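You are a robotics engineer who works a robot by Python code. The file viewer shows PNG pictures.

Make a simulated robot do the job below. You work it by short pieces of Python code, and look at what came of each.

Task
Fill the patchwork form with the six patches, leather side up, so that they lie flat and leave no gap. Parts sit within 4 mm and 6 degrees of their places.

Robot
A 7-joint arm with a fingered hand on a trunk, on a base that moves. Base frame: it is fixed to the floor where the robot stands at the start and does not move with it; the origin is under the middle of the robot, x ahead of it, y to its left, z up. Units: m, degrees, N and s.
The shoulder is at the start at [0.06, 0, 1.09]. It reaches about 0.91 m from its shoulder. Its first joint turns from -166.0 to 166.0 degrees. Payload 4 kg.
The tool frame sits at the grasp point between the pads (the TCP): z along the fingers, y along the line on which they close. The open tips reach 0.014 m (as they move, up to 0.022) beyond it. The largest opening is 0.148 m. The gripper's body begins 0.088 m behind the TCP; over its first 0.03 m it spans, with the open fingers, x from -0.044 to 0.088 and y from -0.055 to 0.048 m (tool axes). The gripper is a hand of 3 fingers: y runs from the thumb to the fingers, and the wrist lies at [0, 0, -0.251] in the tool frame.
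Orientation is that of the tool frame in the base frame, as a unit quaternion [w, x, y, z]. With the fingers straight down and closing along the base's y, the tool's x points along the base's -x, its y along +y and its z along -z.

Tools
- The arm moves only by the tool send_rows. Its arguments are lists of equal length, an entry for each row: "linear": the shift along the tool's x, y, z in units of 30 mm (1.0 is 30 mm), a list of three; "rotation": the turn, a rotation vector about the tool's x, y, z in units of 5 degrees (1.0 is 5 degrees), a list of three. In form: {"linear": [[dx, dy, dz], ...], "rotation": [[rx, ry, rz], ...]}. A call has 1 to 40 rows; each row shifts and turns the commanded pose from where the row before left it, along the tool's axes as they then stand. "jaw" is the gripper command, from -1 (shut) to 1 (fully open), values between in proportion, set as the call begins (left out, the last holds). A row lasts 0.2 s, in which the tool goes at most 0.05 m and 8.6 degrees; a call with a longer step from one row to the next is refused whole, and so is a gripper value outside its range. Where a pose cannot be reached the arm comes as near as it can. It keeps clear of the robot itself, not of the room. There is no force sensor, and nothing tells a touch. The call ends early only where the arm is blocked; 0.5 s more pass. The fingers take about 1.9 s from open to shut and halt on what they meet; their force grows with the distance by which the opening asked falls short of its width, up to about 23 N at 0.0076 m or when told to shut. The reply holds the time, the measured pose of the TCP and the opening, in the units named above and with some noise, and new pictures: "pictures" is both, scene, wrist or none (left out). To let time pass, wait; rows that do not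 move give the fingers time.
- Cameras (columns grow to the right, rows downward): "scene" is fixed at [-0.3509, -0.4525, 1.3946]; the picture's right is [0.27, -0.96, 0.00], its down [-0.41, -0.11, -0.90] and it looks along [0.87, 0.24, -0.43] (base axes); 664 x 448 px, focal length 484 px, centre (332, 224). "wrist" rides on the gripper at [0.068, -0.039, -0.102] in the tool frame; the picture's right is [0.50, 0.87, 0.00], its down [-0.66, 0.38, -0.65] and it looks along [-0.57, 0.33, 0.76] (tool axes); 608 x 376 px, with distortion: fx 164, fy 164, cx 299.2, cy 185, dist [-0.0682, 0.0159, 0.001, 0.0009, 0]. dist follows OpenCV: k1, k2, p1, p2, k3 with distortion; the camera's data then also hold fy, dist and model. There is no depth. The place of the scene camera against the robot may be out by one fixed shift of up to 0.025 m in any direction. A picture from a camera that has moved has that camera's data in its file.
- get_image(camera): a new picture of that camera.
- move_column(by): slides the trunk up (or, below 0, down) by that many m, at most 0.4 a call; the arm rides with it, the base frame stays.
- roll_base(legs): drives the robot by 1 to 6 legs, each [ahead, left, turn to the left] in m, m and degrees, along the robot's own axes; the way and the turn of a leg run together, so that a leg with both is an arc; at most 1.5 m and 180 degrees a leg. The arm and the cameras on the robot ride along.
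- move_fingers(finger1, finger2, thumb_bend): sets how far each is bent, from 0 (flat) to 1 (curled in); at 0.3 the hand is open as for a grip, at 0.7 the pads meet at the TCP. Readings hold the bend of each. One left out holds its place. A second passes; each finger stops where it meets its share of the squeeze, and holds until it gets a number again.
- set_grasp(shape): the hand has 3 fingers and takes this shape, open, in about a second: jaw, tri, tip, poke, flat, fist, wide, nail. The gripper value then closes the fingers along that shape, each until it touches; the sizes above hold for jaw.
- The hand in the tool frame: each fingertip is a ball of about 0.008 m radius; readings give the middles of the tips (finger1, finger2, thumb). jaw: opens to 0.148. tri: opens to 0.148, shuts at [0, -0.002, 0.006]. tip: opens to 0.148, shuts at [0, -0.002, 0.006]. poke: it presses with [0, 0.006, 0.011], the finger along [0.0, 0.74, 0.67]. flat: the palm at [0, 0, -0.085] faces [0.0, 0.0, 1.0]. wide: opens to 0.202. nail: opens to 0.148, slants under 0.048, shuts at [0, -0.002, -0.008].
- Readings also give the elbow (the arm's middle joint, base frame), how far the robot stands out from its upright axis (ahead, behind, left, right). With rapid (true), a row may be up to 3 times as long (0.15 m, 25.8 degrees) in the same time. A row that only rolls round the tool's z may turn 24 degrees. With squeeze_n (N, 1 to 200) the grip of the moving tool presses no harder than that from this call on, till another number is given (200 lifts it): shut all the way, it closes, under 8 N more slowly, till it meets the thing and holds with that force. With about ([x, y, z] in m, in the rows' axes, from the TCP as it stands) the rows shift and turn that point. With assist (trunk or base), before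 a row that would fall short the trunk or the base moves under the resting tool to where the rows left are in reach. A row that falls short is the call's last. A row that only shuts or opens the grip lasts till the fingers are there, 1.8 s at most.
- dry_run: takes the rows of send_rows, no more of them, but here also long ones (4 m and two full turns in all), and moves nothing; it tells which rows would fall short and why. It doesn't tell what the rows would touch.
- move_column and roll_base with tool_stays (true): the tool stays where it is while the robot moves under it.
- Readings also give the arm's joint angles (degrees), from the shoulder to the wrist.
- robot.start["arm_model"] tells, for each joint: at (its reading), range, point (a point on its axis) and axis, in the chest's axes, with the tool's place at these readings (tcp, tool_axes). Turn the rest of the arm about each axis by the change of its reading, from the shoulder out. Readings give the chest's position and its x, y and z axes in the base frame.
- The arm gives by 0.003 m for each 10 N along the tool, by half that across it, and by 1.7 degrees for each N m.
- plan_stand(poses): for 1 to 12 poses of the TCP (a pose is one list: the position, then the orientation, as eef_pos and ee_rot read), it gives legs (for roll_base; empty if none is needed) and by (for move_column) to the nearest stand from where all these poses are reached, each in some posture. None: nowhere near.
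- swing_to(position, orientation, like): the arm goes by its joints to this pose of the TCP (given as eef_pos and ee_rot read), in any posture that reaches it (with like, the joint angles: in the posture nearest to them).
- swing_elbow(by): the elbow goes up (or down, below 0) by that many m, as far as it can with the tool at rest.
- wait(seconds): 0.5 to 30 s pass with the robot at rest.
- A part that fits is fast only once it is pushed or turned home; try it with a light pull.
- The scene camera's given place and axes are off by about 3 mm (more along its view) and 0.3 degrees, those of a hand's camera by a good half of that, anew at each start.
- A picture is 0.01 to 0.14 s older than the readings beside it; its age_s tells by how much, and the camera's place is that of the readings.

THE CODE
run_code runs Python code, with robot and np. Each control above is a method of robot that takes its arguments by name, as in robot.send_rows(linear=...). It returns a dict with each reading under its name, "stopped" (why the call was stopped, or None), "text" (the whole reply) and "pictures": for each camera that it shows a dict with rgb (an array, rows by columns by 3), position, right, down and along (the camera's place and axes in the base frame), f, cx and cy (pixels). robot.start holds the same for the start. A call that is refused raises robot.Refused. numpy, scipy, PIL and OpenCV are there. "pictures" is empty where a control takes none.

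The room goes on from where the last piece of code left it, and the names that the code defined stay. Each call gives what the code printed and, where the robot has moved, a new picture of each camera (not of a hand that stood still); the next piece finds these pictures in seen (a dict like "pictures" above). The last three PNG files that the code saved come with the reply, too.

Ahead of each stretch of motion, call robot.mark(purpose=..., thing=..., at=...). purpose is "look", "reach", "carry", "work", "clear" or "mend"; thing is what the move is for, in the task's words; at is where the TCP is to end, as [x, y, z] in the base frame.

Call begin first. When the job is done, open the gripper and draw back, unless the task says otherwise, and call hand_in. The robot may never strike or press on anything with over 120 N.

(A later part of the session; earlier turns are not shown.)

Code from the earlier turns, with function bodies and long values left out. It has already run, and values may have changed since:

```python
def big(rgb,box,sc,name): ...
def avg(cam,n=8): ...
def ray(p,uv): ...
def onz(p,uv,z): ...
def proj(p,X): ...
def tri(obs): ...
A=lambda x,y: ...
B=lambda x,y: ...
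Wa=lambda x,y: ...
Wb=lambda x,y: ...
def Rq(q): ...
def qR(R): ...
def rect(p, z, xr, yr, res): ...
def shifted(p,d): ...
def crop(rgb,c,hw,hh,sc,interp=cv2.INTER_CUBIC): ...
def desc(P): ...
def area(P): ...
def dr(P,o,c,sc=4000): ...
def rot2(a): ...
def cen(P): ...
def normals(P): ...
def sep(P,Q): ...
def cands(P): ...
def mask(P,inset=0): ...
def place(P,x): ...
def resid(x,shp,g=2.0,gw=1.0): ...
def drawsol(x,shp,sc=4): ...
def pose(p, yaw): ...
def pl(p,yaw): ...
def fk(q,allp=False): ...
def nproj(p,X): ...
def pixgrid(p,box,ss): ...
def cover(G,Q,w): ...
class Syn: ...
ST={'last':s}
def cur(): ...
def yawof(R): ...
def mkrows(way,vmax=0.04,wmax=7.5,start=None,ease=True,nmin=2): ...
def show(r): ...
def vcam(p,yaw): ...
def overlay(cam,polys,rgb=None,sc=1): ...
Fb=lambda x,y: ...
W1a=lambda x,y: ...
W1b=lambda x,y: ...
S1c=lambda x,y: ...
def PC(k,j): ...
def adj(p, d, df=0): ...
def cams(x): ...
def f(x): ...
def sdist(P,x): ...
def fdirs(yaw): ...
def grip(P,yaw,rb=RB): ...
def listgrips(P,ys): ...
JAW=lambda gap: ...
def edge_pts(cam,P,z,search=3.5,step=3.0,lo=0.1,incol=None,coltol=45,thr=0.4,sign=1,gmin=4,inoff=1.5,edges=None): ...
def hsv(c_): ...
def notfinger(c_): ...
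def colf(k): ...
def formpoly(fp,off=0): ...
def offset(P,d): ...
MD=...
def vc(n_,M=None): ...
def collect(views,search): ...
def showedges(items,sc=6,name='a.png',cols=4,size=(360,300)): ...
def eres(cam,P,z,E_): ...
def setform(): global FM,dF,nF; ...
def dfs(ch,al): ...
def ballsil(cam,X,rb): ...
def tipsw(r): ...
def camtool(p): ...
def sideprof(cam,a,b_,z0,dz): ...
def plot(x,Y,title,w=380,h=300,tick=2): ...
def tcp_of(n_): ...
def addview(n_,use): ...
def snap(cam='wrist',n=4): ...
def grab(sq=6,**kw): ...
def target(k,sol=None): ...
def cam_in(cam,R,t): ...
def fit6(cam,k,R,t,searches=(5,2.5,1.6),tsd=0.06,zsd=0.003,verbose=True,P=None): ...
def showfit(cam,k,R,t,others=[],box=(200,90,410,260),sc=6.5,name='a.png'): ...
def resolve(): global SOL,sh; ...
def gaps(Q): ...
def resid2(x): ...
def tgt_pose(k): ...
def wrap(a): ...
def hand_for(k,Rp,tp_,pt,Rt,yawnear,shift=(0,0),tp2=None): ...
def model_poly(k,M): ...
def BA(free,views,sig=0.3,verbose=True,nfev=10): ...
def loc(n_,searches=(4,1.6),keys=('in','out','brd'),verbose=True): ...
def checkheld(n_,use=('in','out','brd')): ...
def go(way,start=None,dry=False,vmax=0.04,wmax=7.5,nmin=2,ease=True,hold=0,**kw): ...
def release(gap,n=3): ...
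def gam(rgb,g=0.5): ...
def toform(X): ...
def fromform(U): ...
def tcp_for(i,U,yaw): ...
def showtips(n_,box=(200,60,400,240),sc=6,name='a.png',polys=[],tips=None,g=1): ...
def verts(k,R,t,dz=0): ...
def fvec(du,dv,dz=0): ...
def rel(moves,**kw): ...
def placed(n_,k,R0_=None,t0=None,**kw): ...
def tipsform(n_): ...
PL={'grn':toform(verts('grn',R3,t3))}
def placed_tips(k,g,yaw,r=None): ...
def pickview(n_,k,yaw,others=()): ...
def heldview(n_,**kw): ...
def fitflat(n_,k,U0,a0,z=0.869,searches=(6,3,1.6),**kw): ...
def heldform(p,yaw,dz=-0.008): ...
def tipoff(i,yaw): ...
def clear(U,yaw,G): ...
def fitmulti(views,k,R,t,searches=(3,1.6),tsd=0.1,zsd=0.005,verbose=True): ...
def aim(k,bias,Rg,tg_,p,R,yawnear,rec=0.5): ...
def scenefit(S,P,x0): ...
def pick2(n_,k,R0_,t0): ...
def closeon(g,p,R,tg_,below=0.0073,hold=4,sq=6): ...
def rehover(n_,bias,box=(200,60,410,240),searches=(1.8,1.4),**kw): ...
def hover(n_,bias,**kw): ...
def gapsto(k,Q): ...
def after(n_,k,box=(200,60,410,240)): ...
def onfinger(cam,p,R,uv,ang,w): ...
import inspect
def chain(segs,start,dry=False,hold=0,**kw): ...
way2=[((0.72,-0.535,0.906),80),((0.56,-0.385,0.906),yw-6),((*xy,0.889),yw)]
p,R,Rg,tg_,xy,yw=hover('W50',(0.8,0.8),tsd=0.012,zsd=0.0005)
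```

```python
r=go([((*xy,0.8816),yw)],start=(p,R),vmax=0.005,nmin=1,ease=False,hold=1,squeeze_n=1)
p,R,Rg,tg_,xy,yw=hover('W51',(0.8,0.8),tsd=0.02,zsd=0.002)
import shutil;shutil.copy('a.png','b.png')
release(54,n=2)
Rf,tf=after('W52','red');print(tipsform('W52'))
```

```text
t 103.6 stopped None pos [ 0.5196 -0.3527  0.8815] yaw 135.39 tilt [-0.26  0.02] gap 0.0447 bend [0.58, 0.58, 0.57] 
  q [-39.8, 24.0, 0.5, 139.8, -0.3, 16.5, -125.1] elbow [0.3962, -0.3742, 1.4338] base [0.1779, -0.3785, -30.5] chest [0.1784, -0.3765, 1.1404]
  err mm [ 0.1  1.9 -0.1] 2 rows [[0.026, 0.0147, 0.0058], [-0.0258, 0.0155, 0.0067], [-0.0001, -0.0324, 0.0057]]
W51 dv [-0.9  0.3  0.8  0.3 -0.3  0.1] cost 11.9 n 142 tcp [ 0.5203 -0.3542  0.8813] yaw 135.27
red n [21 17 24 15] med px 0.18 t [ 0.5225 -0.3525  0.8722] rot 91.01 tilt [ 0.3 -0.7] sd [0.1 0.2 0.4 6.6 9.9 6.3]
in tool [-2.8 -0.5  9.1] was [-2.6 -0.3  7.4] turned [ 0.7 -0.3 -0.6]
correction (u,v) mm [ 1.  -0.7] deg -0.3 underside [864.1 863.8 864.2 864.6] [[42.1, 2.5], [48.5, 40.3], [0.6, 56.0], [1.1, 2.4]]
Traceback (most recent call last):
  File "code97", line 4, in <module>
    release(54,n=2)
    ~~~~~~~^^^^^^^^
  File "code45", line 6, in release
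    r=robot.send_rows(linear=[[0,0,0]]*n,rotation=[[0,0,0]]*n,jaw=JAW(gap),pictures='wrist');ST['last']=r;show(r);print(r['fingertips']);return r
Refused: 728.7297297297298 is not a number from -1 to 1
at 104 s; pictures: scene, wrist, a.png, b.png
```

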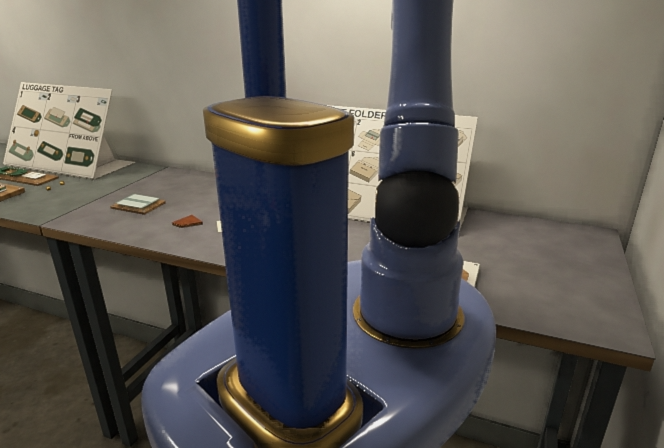

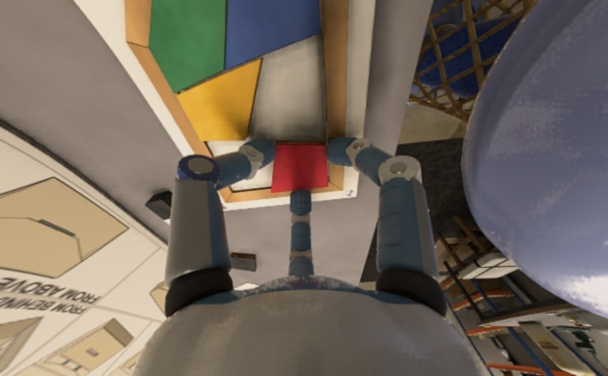

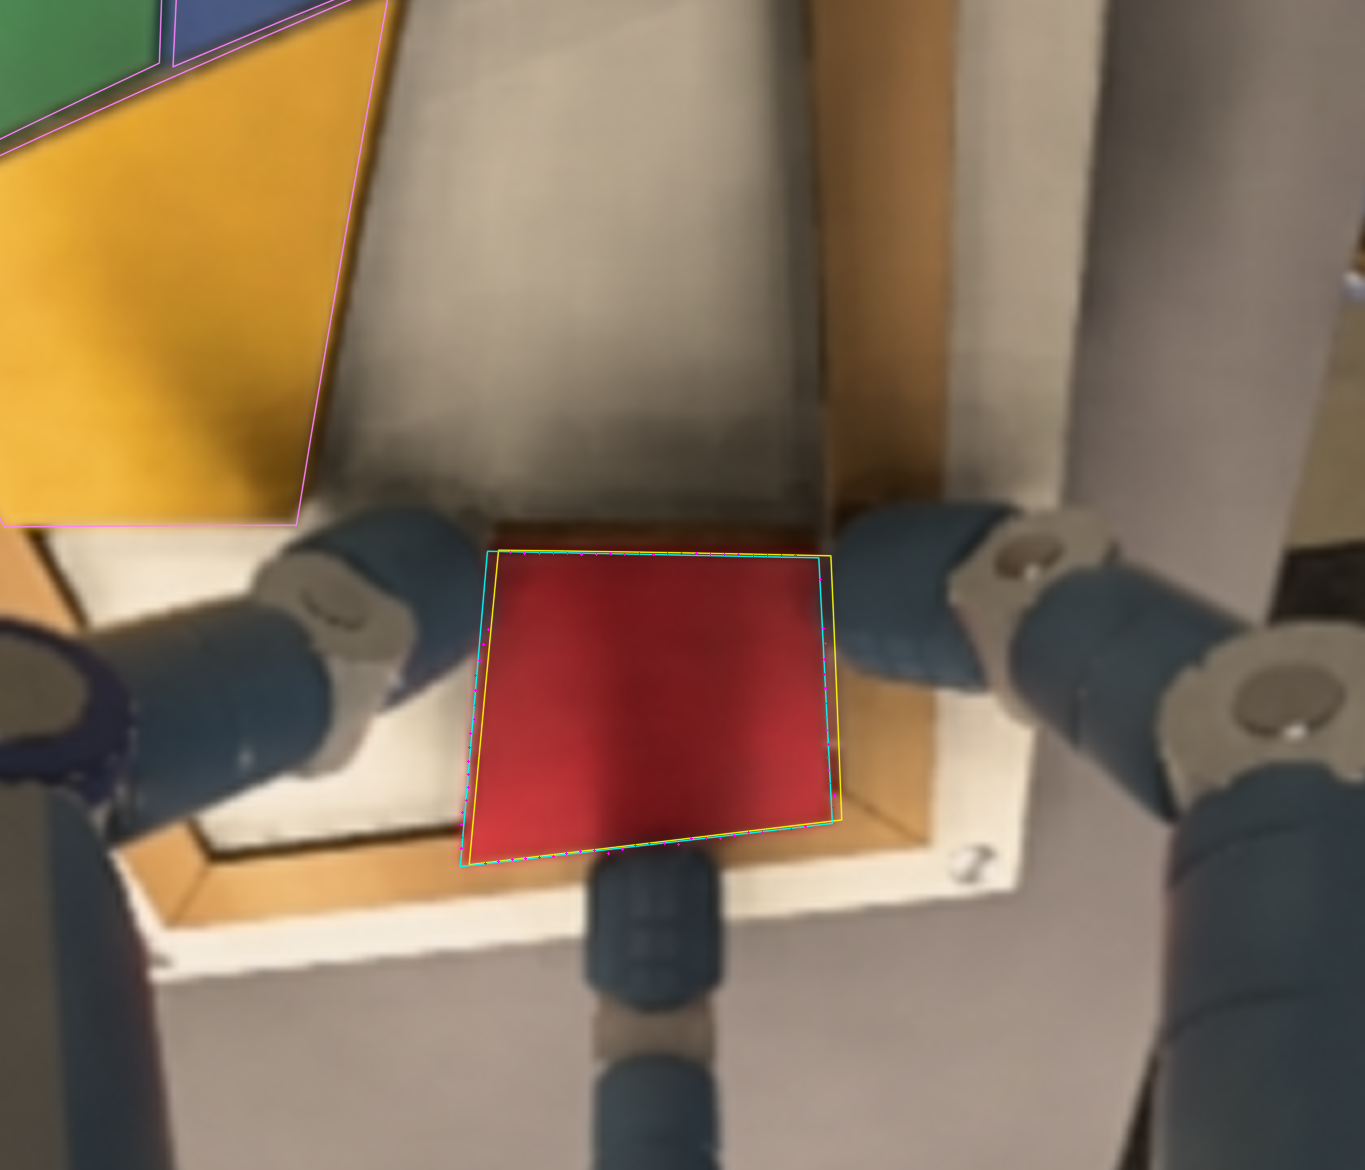

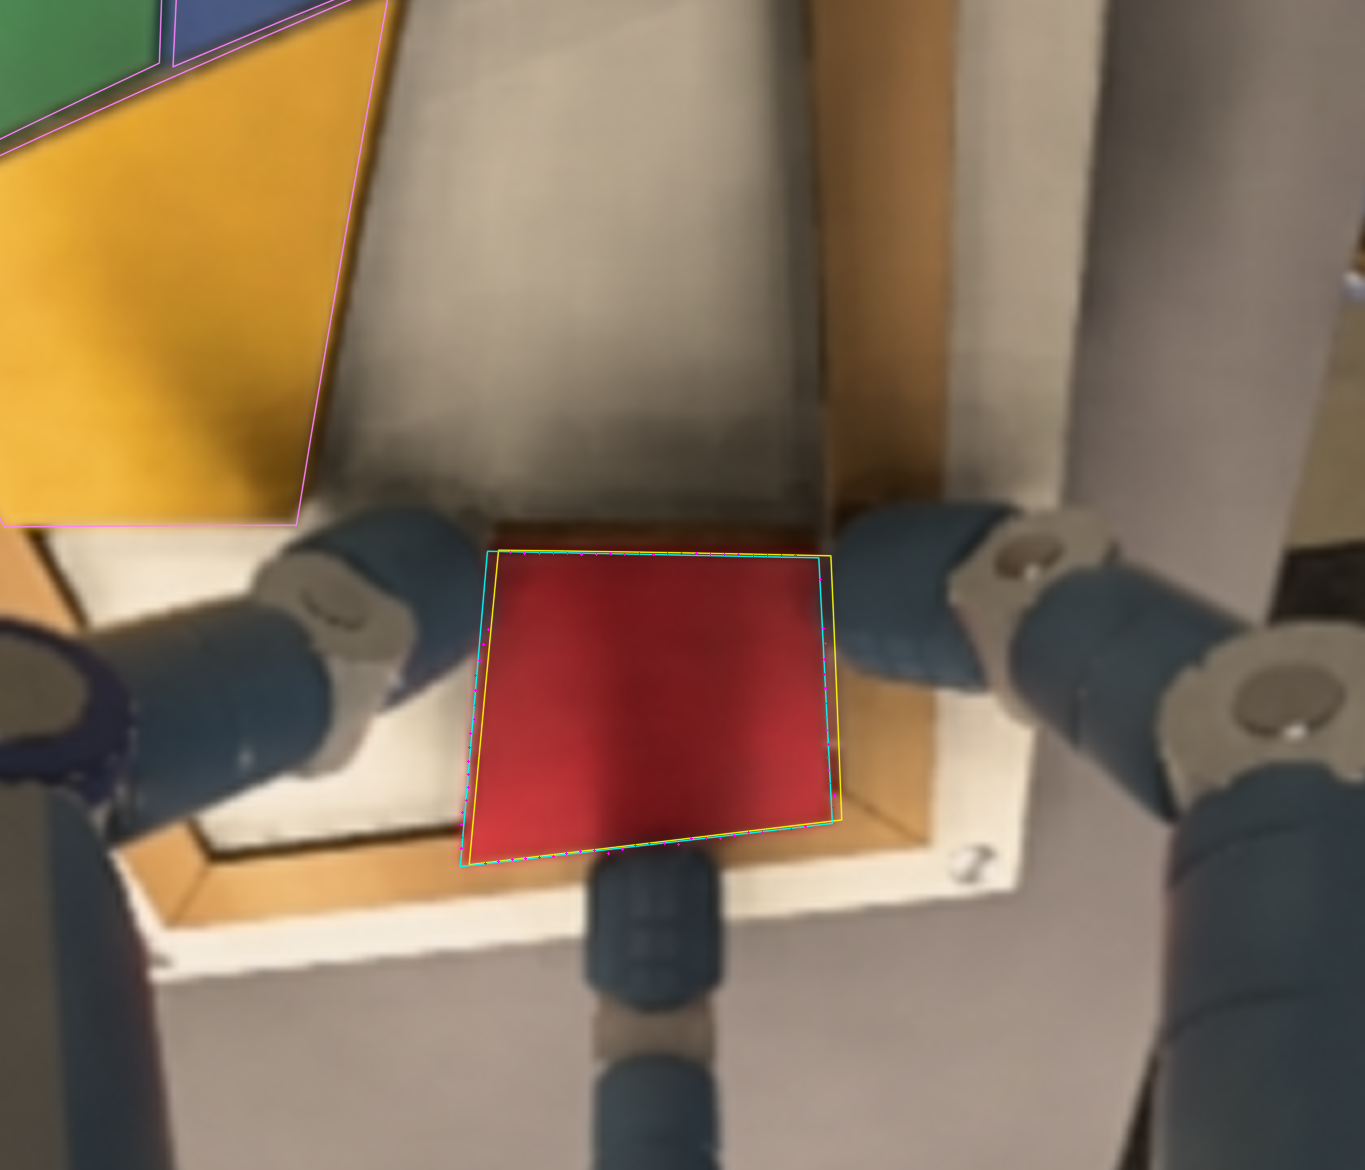

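```python
r=rel([(0.7,-0.3,0)],vmax=0.005,nmin=1,ease=False)
release(0.054,n=2)
Rf,tf=after('W52','red');print(tipsform('W52'))
```

```text
t 104.1 stopped None pos [ 0.5197 -0.3551  0.8818] yaw 135.28 tilt [-0.36 -0.03] gap 0.0442 bend [0.58, 0.58, 0.58] 
  q [-39.5, 24.0, 0.6, 140.0, -0.3, 16.4, -125.2] elbow [0.3983, -0.3782, 1.4327] base [0.1779, -0.3785, -30.5] chest [0.1784, -0.3766, 1.1404]
  err mm [0.6 0.1 0.2] 1 rows [[0.026, 0.0147, 0.0058], [-0.0258, 0.0155, 0.0067], [-0.0001, -0.0324, 0.0057]]
t 105.5 stopped None pos [ 0.5196 -0.3551  0.8817] yaw 135.43 tilt [-0.26  0.02] gap 0.0529 bend [0.55, 0.56, 0.56] 
  q [-39.5, 24.0, 0.6, 140.0, -0.3, 16.4, -125.2] elbow [0.3983, -0.3782, 1.4327] base [0.1779, -0.3785, -30.5] chest [0.1784, -0.3765, 1.1404]
[[0.03, 0.0176, 0.0057], [-0.0301, 0.0177, 0.0064], [-0.0001, -0.0355, 0.0065]]
W52 dv [-0.8 -0.3  0.3  0.8 -0.4  0.3] cost 13.1 n 152 tcp [ 0.5195 -0.3555  0.8813] yaw 135.33
red n [21 20 24 17] med px 0.13 t [ 0.5217 -0.3544  0.8684] rot 90.91 tilt [ 0.4 -0.4] sd [ 0.1  0.2  0.3  6.9 10.6  5.3]
  off mm (u,v) [1.9 0.8] deg -0.1 under [[44.1, 1.9], [50.5, 39.6], [2.7, 55.4], [3.1, 1.9]] [860.4 860.1 860.3 860.7]
red n [21 20 24 17] med px 0.17 t [ 0.5216 -0.3548  0.8691] rot 90.77 tilt [0. 0.] sd [0.1 0.1 0.2 1.  1.  4.3]
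  off mm (u,v) [2.3 0.7] deg -0.2 under [[44.5, 1.8], [51.0, 39.5], [3.2, 55.5], [3.5, 1.9]] [861.1 861.1 861.1 861.1]
{'front': 1.8, 'left': 3.2}
[[37.84240224 -8.92071694]
 [-9.27954549 28.37760246]
 [47.30120064 51.37323467]]
at 106 s; pictures: scene, wrist, a.png
```

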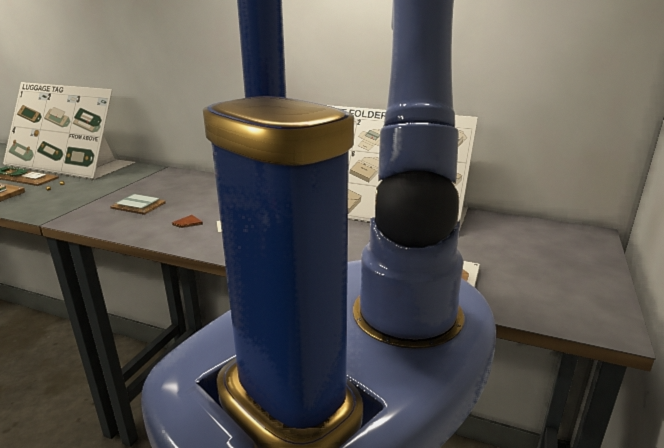

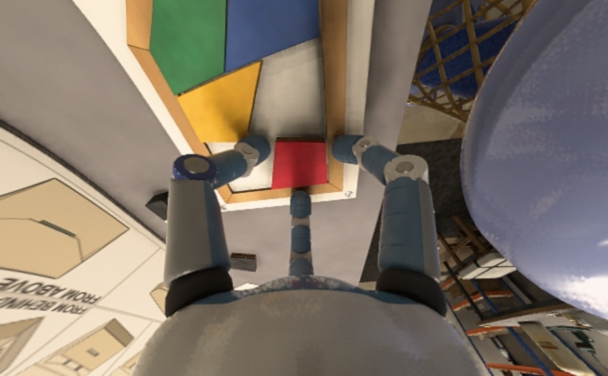

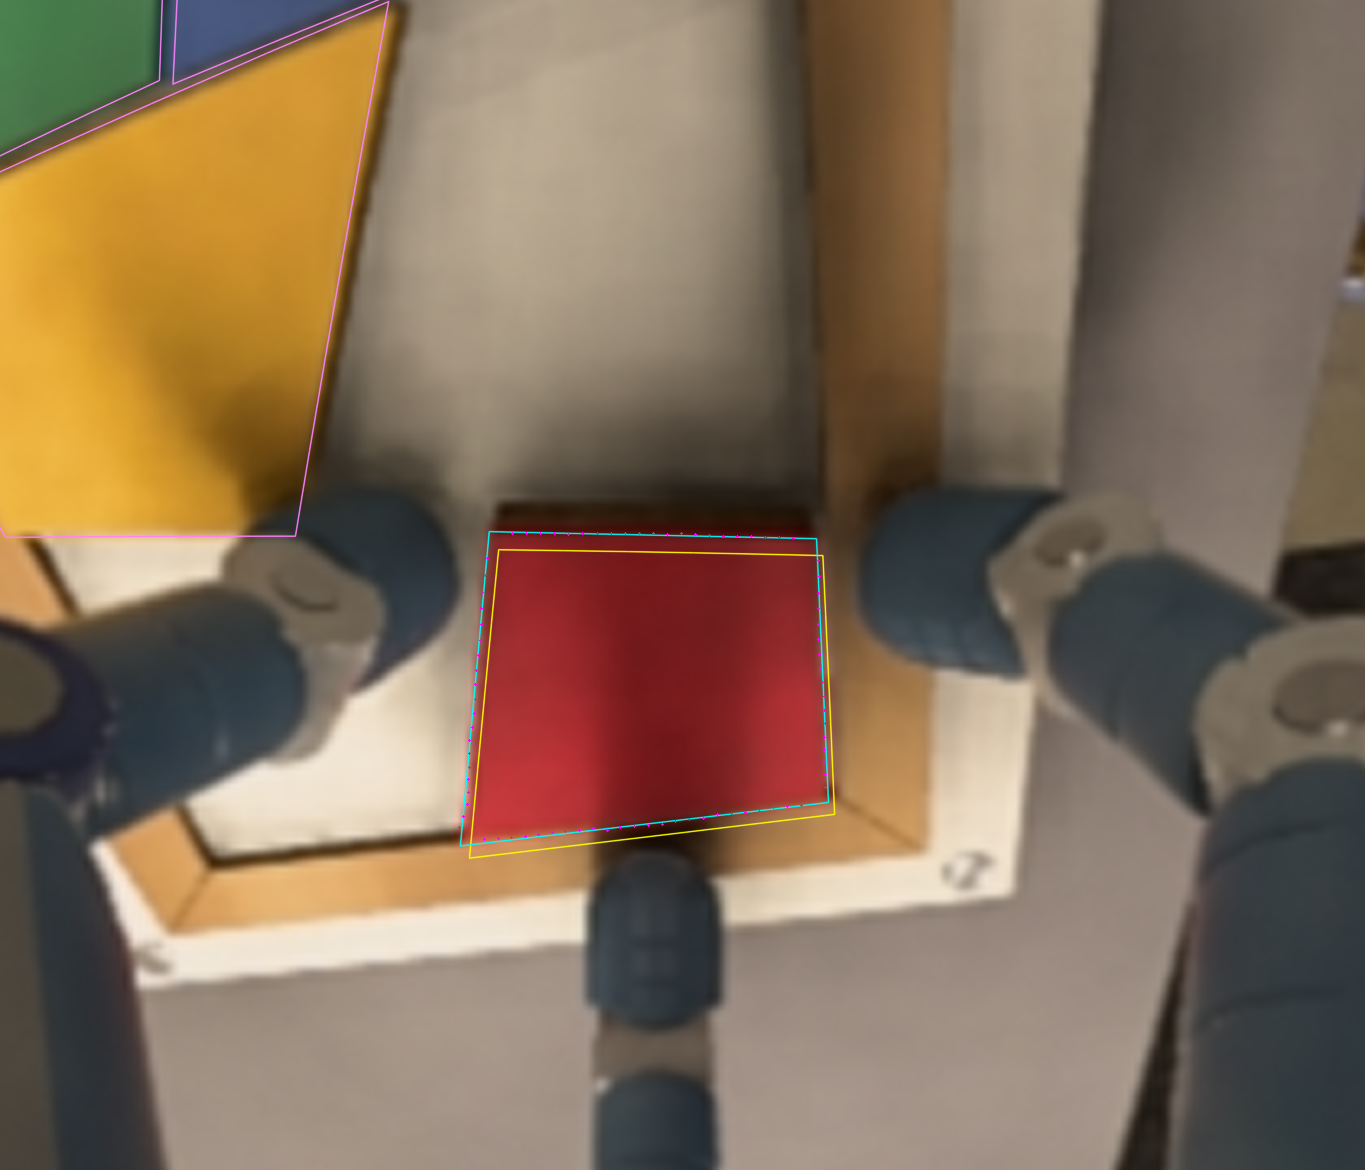

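```python
PL['red']=toform(verts('red',Rf,tf))-[0.2,0]
p,R=tcp_of('W52');U=toform(p);V=PL['red'][1];d=np.array([0.87,0.49]);d/=np.linalg.norm(d)
ynew=116.5
def tipsat(U,yaw,r=None):
    T_=np.array(ST['last']['fingertips']);p_,R_=pose(np.r_[fromform(U),0.8815],yaw);return toform(p_+T_@R_.T)
th=tipsat(U,ynew)[2]-U
U1=V+d*7.3-th;U2=U1-d*4.5
print(U,U1,U2,tipsat(U1,ynew).round(1),tipsat(U2,ynew).round(1))
robot.mark(purpose='work',thing='red patch',at=np.r_[fromform(U2),0.8815].round(4).tolist())
r=chain([([((*fromform(U1),0.8815),ynew)],dict(vmax=0.005,wmax=7,nmin=2,ease=False)),([((*fromform(U2),0.8815),ynew)],dict(vmax=0.0025,nmin=2,ease=False))],(p,R),hold=1)
Rf,tf=after('W53','red');print(tipsform('W53'))
```

```text
[25.30035224 23.55684647] [27.36921303 23.8350482 ] [23.44832729 21.62673324] [[ 28.8 -10.9]
 [ -3.8  39.6]
 [ 57.2  43.1]] [[ 24.9 -13.1]
 [ -7.7  37.4]
 [ 53.3  40.9]]
t 106.8 stopped None pos [ 0.5195 -0.3524  0.8816] yaw 116.49 tilt [ 0.16 -0.2 ] gap 0.0529 bend [0.55, 0.56, 0.56] 
  q [-44.6, 23.9, -4.0, 140.2, 5.0, 16.0, -110.6] elbow [0.3965, -0.3663, 1.4344] base [0.1779, -0.3785, -30.5] chest [0.1785, -0.3765, 1.1404]
  err mm [1.7 1.  0.1] 6 rows [[0.0292, 0.0175, 0.0057], [-0.0301, 0.0177, 0.0064], [0.0004, -0.0349, 0.006]]
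W53 dv [-1.   0.3  0.6  0.2 -0.3  0.9] cost 8.8 n 170 tcp [ 0.5201 -0.3536  0.8821] yaw 116.48
red n [20 20 23 18] med px 0.09 t [ 0.521  -0.3516  0.8679] rot 90.87 tilt [ 0.4 -0.7] sd [0.1 0.2 0.4 6.2 9.7 4.3]
  off mm (u,v) [-0.9 -0.2] deg -0.1 under [[41.3, 0.9], [47.8, 38.6], [-0.1, 54.4], [0.3, 0.9]] [859.9 859.5 859.9 860.3]
red n [21 20 23 18] med px 0.13 t [ 0.5206 -0.3521  0.869 ] rot 90.93 tilt [0. 0.] sd [0.1 0.1 0.2 1.  1.  4.2]
  off mm (u,v) [-0.3 -0.6] deg -0.1 under [[41.9, 0.6], [48.4, 38.3], [0.5, 54.1], [1.0, 0.5]] [861. 861. 861. 861.]
{'front': 0.5, 'left': 0.5}
[[ 24.43061055 -10.11493349]
 [ -7.764272    39.68393437]
 [ 52.97503157  42.42540453]]
at 107 s; pictures: scene, wrist, a.png
```

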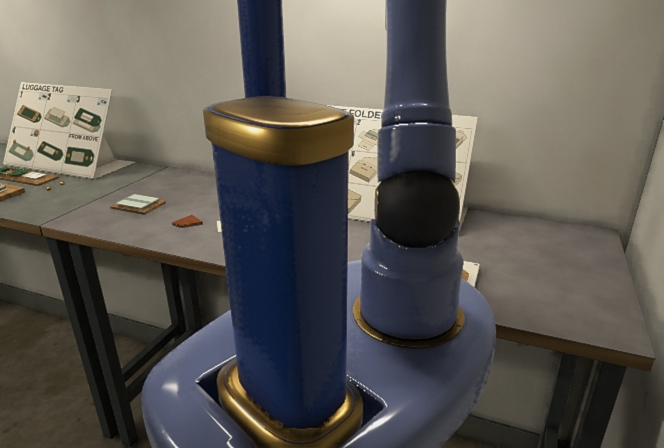

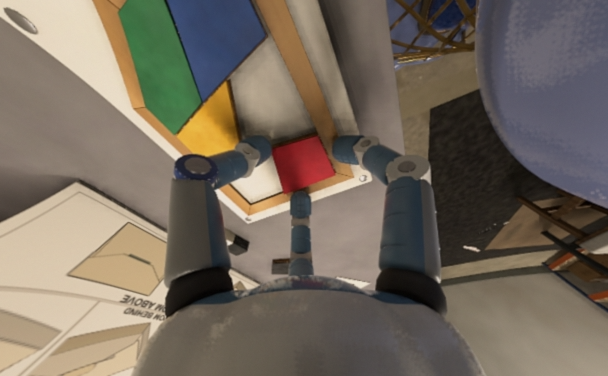

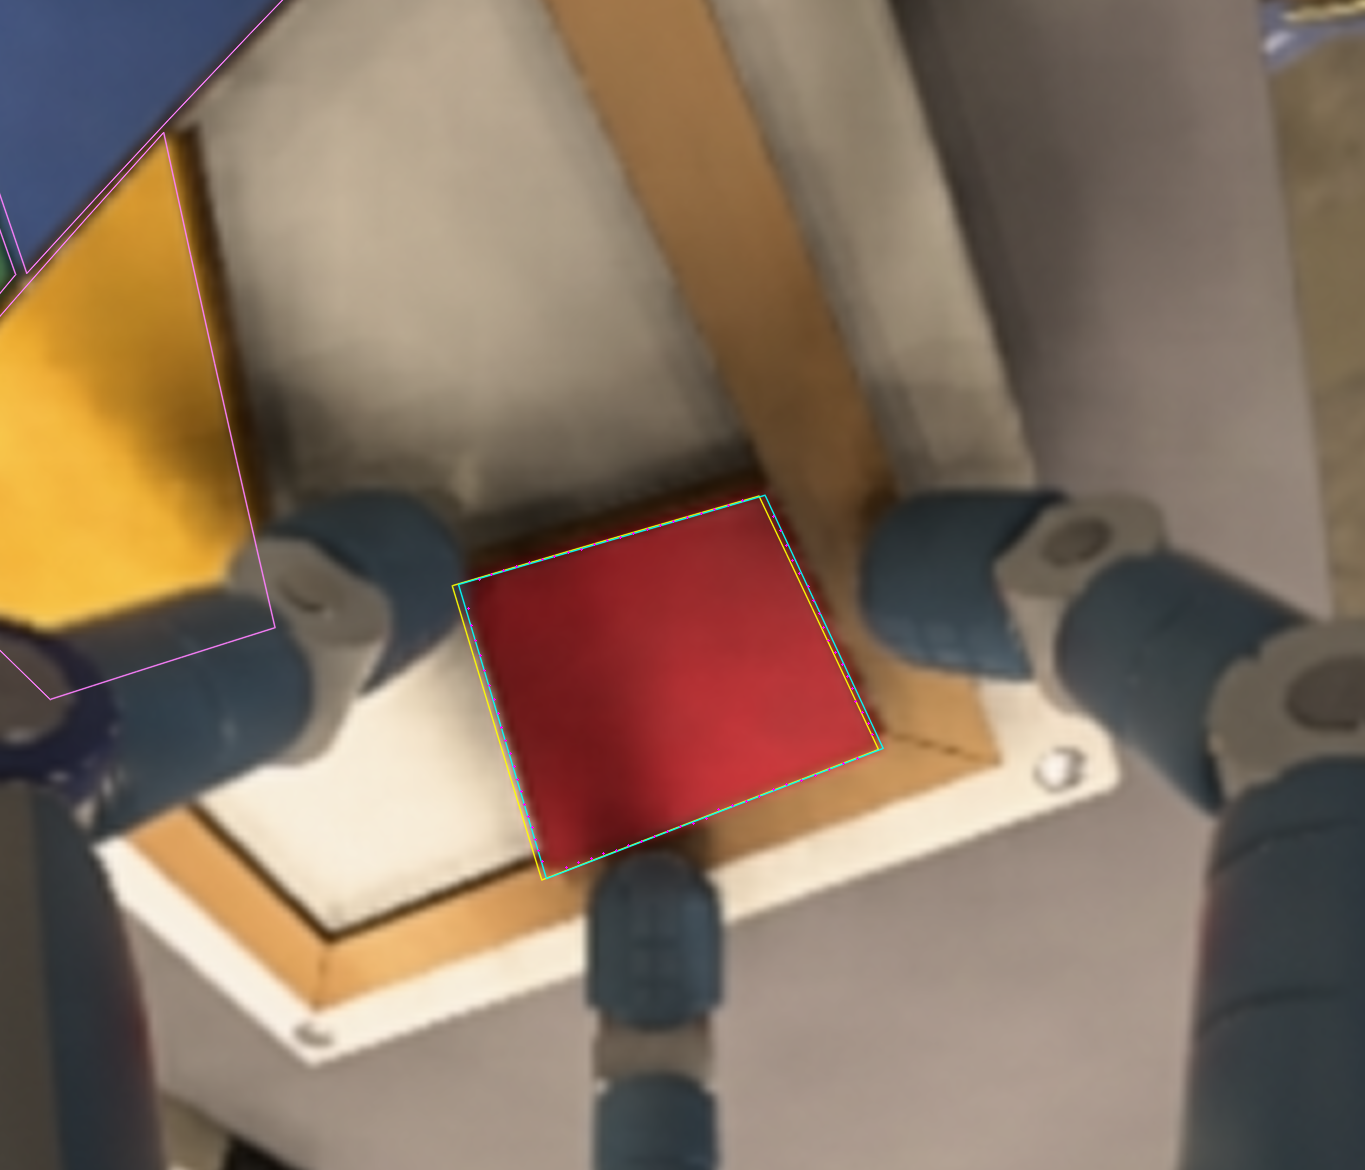

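```python
PL['red']=toform(verts('red',Rf,tf))-[0.3,0]
for y in range(60,184,5):
    g=grip(MD['poly']['blk'],y,0.0074);print(y,g['ang'],g['marg'],g['edge'],'r %.1f off %.1f'%(g['r']*1000,g['off']),placed_tips('blk',g,y).round(0).tolist())
print(desc(MD['poly']['blk']),toform(target('blk')).round(1).tolist())
print(gapsto('blk',toform(target('blk'))),gapsto('brn',toform(target('brn'))))
```

```text
60 [28. -9.  7.] [-7.4 -4.  19.3] [2, 1, 0] r 40.6 off 5.9 [[58.0, 104.0], [50.0, 34.0], [-6.0, 76.0]]
65 [31.  6.  2.] [ 2.8 -5.8 14.5] [3, 1, 0] r 39.8 off 6.0 [[54.0, 104.0], [53.0, 35.0], [-6.0, 71.0]]
70 [26. 18. -3.] [ 7.  -7.  10.1] [3, 1, 0] r 39.0 off 5.9 [[50.0, 104.0], [54.0, 37.0], [-6.0, 67.0]]
75 [21. 31. -8.] [11.5 -7.4  6.3] [3, 1, 0] r 38.2 off 5.6 [[45.0, 104.0], [55.0, 39.0], [-6.0, 63.0]]
80 [ 16.  38. -13.] [16.3  1.1  2.9] [3, 2, 0] r 37.4 off 5.2 [[41.0, 104.0], [56.0, 41.0], [-6.0, 59.0]]
85 [ 11.  33. -16.] [21.   3.7 -0.2] [3, 2, 0] r 36.8 off 5.1 [[36.0, 104.0], [56.0, 44.0], [-6.0, 56.0]]
90 [ 6. 28.  0.] [25.4  6.7 -2.9] [3, 2, 0] r 36.2 off 5.1 [[32.0, 104.0], [57.0, 47.0], [-6.0, 54.0]]
95 [ 1. 23. 14.] [27.  10.1 -5. ] [3, 2, 0] r 35.5 off 4.8 [[28.0, 104.0], [57.0, 50.0], [-4.0, 51.0]]
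100 [-4. 18. 28.] [23.7 14.  -6.5] [3, 2, 0] r 34.8 off 4.2 [[24.0, 104.0], [58.0, 54.0], [-2.0, 50.0]]
105 [-9. 13. 33.] [20.9 18.1  1.3] [3, 2, 1] r 34.1 off 3.2 [[22.0, 104.0], [59.0, 58.0], [0.0, 49.0]]
110 [-14.   8.  28.] [18.2 22.2  3.9] [3, 2, 1] r 33.6 off 2.2 [[19.0, 104.0], [59.0, 62.0], [3.0, 48.0]]
115 [-19.   3.  23.] [15.6 26.2  6.4] [3, 2, 1] r 33.3 off 1.4 [[16.0, 104.0], [60.0, 66.0], [5.0, 47.0]]
120 [-24.  -2.  18.] [13.1 25.9  9. ] [3, 2, 1] r 33.3 off 1.2 [[14.0, 104.0], [60.0, 70.0], [8.0, 47.0]]
125 [-29.  -7.  13.] [10.5 21.9 11.5] [3, 2, 1] r 33.6 off 1.8 [[11.0, 104.0], [61.0, 74.0], [10.0, 46.0]]
130 [-34. -12.   8.] [ 7.8 17.8 14.1] [3, 2, 1] r 34.1 off 2.7 [[9.0, 104.0], [62.0, 78.0], [12.0, 45.0]]
135 [-39. -17.   3.] [ 5.1 13.6 16.9] [3, 2, 1] r 34.9 off 3.8 [[6.0, 104.0], [62.0, 82.0], [15.0, 44.0]]
140 [-44. -22.  -2.] [ 2.2  9.1 19.7] [3, 2, 1] r 36.1 off 4.9 [[3.0, 104.0], [63.0, 87.0], [18.0, 43.0]]
145 [-42. -27.  -7.] [-7.4  4.3 22.8] [0, 2, 1] r 37.5 off 6.1 [[-0.0, 104.0], [64.0, 91.0], [21.0, 42.0]]
150 [-24. -31. -12.] [-6.5 -0.2 23. ] [0, 2, 1] r 39.0 off 6.9 [[-3.0, 103.0], [64.0, 96.0], [24.0, 41.0]]
155 [ -3.  -8. -17.] [-4.2 -3.6 19.2] [0, 2, 1] r 40.0 off 6.9 [[-5.0, 101.0], [64.0, 99.0], [28.0, 40.0]]
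160 [ 26.   4. -22.] [-0.1 -5.3 14.9] [0, 2, 1] r 40.2 off 5.8 [[-7.0, 97.0], [63.0, 101.0], [32.0, 39.0]]
165 [ 22.   7. -27.] [ 5.2 -6.   9.8] [0, 2, 1] r 40.1 off 4.4 [[-7.0, 91.0], [62.0, 102.0], [37.0, 37.0]]
170 [ 17.  10. -32.] [10.5 -6.6  4.7] [0, 2, 1] r 40.3 off 4.1 [[-7.0, 86.0], [61.0, 103.0], [42.0, 36.0]]
175 [ 12.  14. -34.] [16.  -7.  -0.4] [0, 2, 1] r 40.7 off 5.1 [[-6.0, 81.0], [60.0, 103.0], [47.0, 34.0]]
180 [ 7. 28. -9.] [19.3 -7.4 -4. ] [0, 2, 1] r 40.6 off 5.9 [[-6.0, 76.0], [58.0, 104.0], [50.0, 34.0]]
v0 89.3° |40.2|  v1 108.7° |49.7|  v2 80.7° |56.1|  v3 81.3° |56.2|  A=2503 [[0.8, 96.7], [1.3, 56.5], [48.5, 41.2], [57.0, 96.6]]
{'yel': 2.4, 'red': 2.6, 'back': 1.1, 'left': 0.8} {'blu': 1.1, 'yel': 1.8, 'red': 2.2, 'front': 0.9}
at 107 s; pictures: none, as the robot has not moved
```

```python
p,R=tcp_of('W53');g=grip(MD['poly']['blk'],117,0.0074)
robot.mark(purpose='clear',thing='red patch',at=[0.5206,-0.3536,0.90])
a=p+fvec(1.5,0.5,0)
r=chain([([(a,116.5)],dict(vmax=0.005,nmin=1,ease=False)),([(a+[0.002,0.002,0.016],116.5)],dict(vmax=0.016,nmin=1,ease=False))],(p,R),jaw=JAW(0.063),squeeze_n=6,pictures='none')
robot.mark(purpose='reach',thing='black patch',at=[*g['c'].round(4).tolist(),0.8652])
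r=go([((0.55,-0.32,0.912),117),((g['c'][0]-0.012,g['c'][1]-0.015,0.905),117),((*g['c'],0.880),117)],start=ST['cmd'],vmax=0.04,hold=2)
g,p,R=pickview('W54','blk',117)
```

```text
t 107.7 stopped None pos [ 0.5194 -0.3512  0.8963] yaw 116.49 tilt [ 0.16 -0.2 ] gap 0.0605 bend [0.53, 0.53, 0.54] 
  q [-45.1, 20.9, -4.5, 140.0, 4.3, 19.0, -109.8] elbow [0.3802, -0.3684, 1.4406] base [0.1779, -0.3785, -30.5] chest [0.1782, -0.3765, 1.1404]
  err mm [-3.   1.9 -1.8] 3 rows [[0.0339, 0.0204, 0.007], [-0.0336, 0.02, 0.0063], [-0.0005, -0.0392, 0.0064]]
t 110.0 stopped None pos [ 0.6734 -0.1675  0.8807] yaw 116.82 tilt [-0.08 -0.14] gap 0.0605 bend [0.53, 0.53, 0.54] 
  q [-61.9, 45.1, -4.7, 94.2, 4.8, 41.0, -92.4] elbow [0.4589, -0.2704, 1.3535] base [0.1779, -0.3785, -30.5] chest [0.1784, -0.3765, 1.1402]
  err mm [-2.6  3.2  0.7] 11 rows [[0.0339, 0.0204, 0.007], [-0.0336, 0.02, 0.0063], [-0.0005, -0.0392, 0.0064]]
blk v0 90.1° |41.2|  v1 107.8° |49.1|  v2 81.4° |57.0|  v3 80.7° |55.9|  A=2535 n [13 10 14 14] 
dv [-0.3 -0.3  0.5  0.1 -0.1 -0.2] tcp [ 0.6743 -0.1706  0.8809] zt 0.8580 grip off mm [ 1.5 -0.6] r 33.7 [-21.   0.  21.] [13.3 28.2  6.5]
at 110 s; pictures: scene, wrist, a.png
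```

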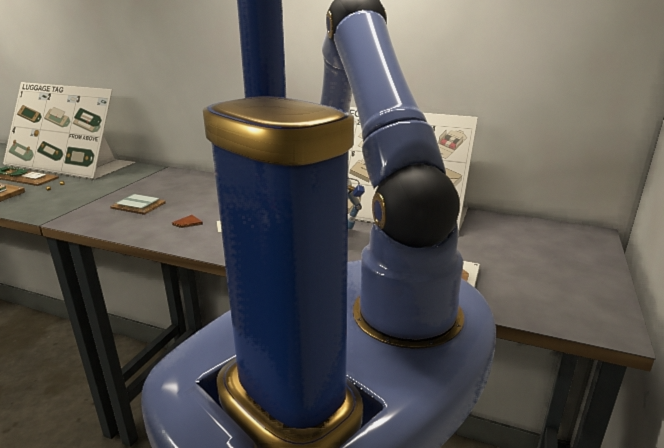

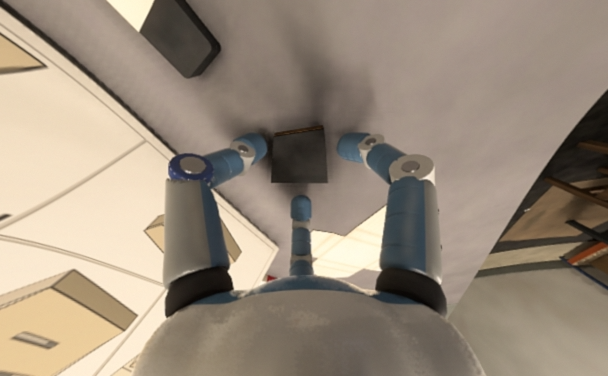

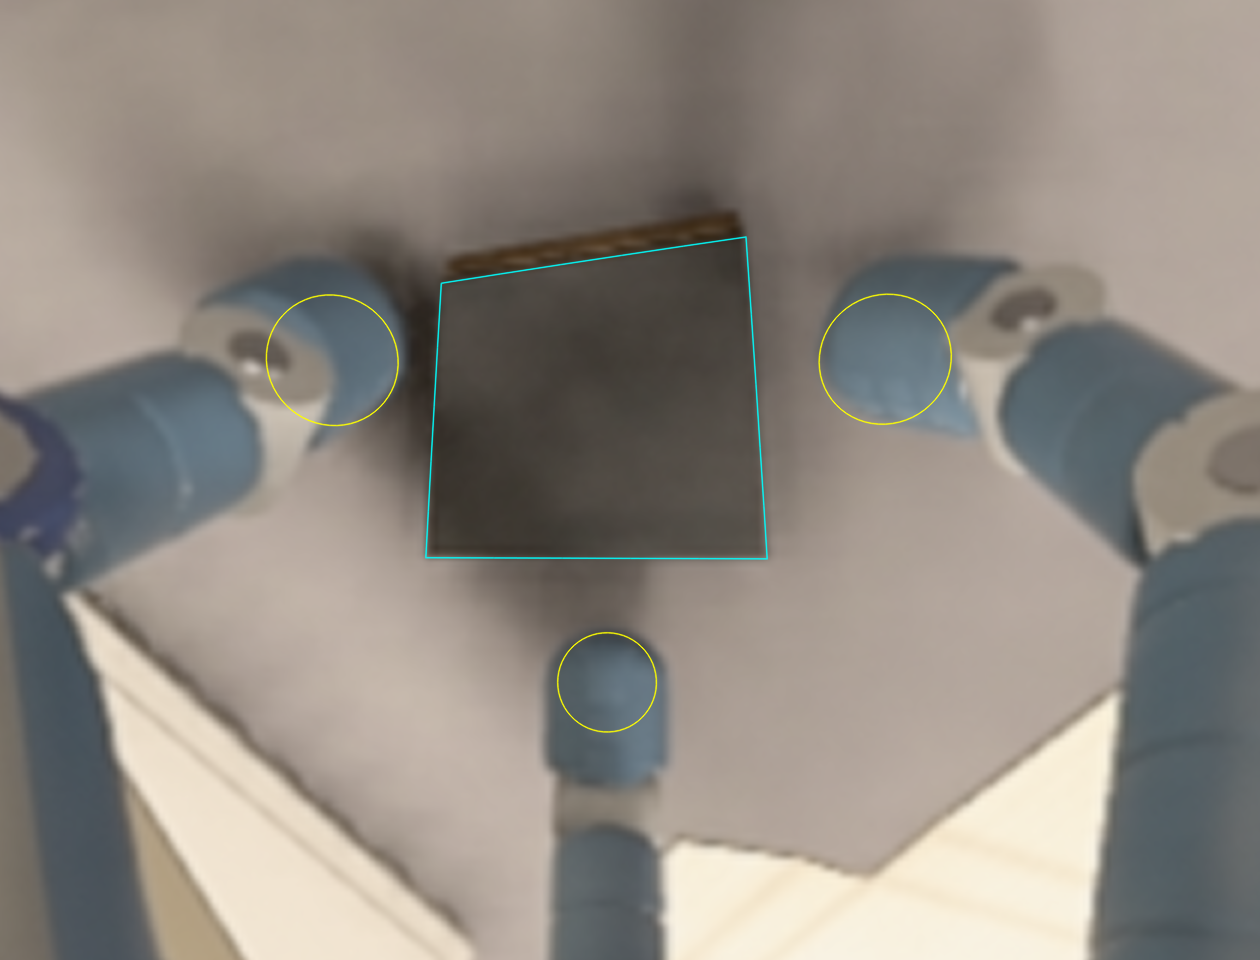

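```python
r=go([((*g['c'],0.8682),117)],start=(p,R),vmax=0.008,nmin=2,ease=False,hold=1)
g,p,R=pickview('W55','blk',117)
print(toform(target('blk')).round(1).tolist(),gapsto('blk',toform(target('blk'))))
```

```text
t 110.9 stopped None pos [ 0.6752 -0.1703  0.8678] yaw 116.96 tilt [-0.05  0.22] gap 0.0605 bend [0.53, 0.53, 0.54] 
  q [-61.9, 46.7, -5.3, 94.1, 6.6, 39.4, -94.1] elbow [0.4619, -0.2689, 1.3427] base [0.1779, -0.3785, -30.5] chest [0.1784, -0.3764, 1.1405]
  err mm [-0.6  0.9 -0.4] 3 rows [[0.0339, 0.0204, 0.007], [-0.0336, 0.02, 0.0063], [-0.0005, -0.0392, 0.0064]]
blk v0 90.0° |41.0|  v1 108.0° |49.0|  v2 81.4° |57.0|  v3 80.6° |55.9|  A=2529 n [15 11 16 14] 
dv [-0.2 -0.2 -0.3  0.2 -0.2  0.1] tcp [ 0.6761 -0.1707  0.8666] zt 0.8580 grip off mm [-0.2 -0.2] r 33.7 [-21.  -0.  21.] [13.4 28.3  6.6]
[[1.1, 96.7], [1.4, 55.7], [48.1, 40.8], [57.0, 97.1]] {'yel': 2.6, 'red': 1.9, 'back': 0.7, 'left': 1.1}
at 111 s; pictures: scene, wrist, a.png
```

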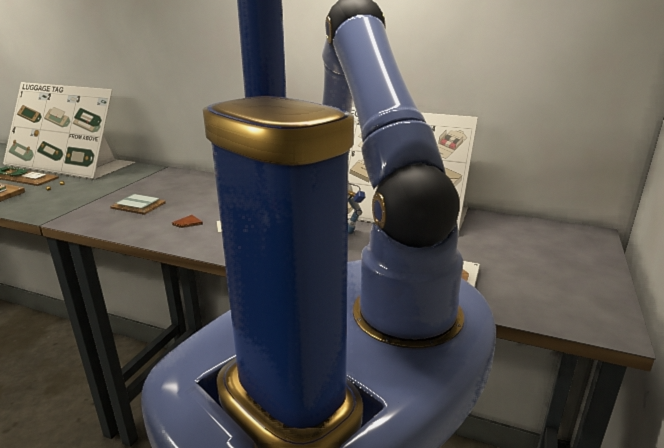

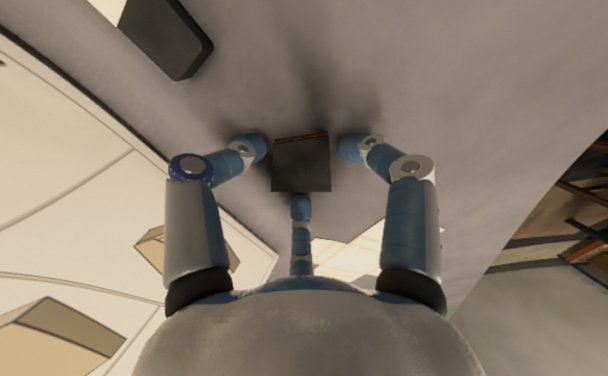

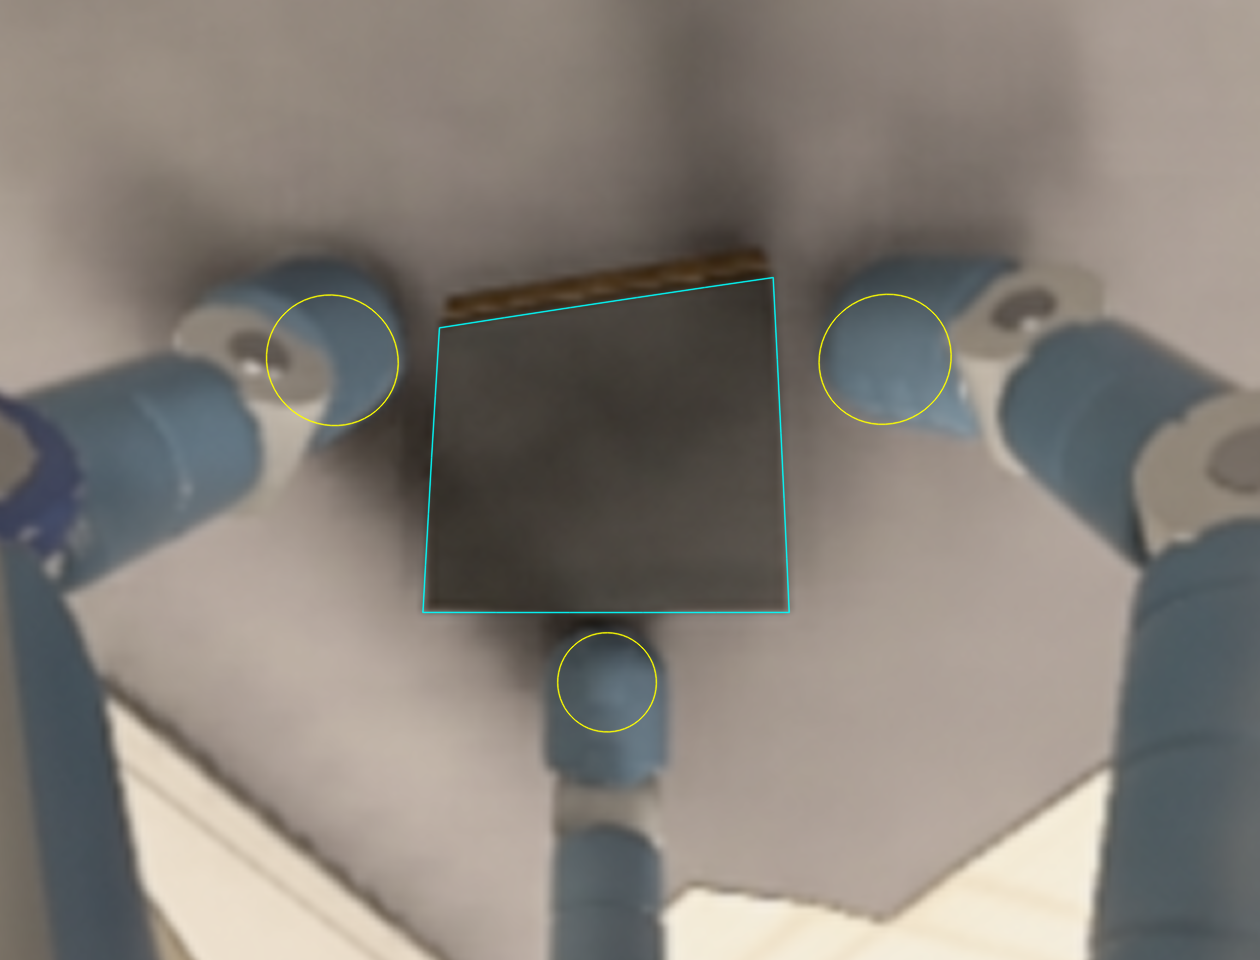

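```python
tg_=np.r_[cen(MD['poly']['blk']),MD['zt']]
r=closeon(g,p,R,tg_,below=0.0067,hold=5,sq=6)
p,R,Rg,tg_=heldview('W56',tsd=0.015)
```

```text
t 112.1 stopped None pos [ 0.6749 -0.1708  0.8669] yaw 117.54 tilt [ 0.14 -0.08] gap 0.0477 bend [0.57, 0.57, 0.58] 
  q [-62.3, 46.9, -5.6, 94.0, 6.1, 39.4, -94.0] elbow [0.4621, -0.2642, 1.3427] base [0.1779, -0.3785, -30.5] chest [0.1785, -0.3764, 1.1405]
  err mm [-0.9  0.2  2.2] 6 rows [[0.0278, 0.0166, 0.0061], [-0.0282, 0.0167, 0.0064], [0.0007, -0.0315, 0.0061]]
blk n [23 12 18 17] med px 0.10 t [ 0.675  -0.1684  0.8599] rot -0.59 tilt [0.3 0.1] sd [0.1 0.2 0.3 6.4 9.1 6.4]
in tool [0.2 1.3 6.7] before grip [-1.3  1.2  6.7] turned [ 0.4  0.3 -1.1] tcp [ 0.6758 -0.1695  0.8666] radii [32.4 32.8 31.5]
at 112 s; pictures: scene, wrist, a.png
```

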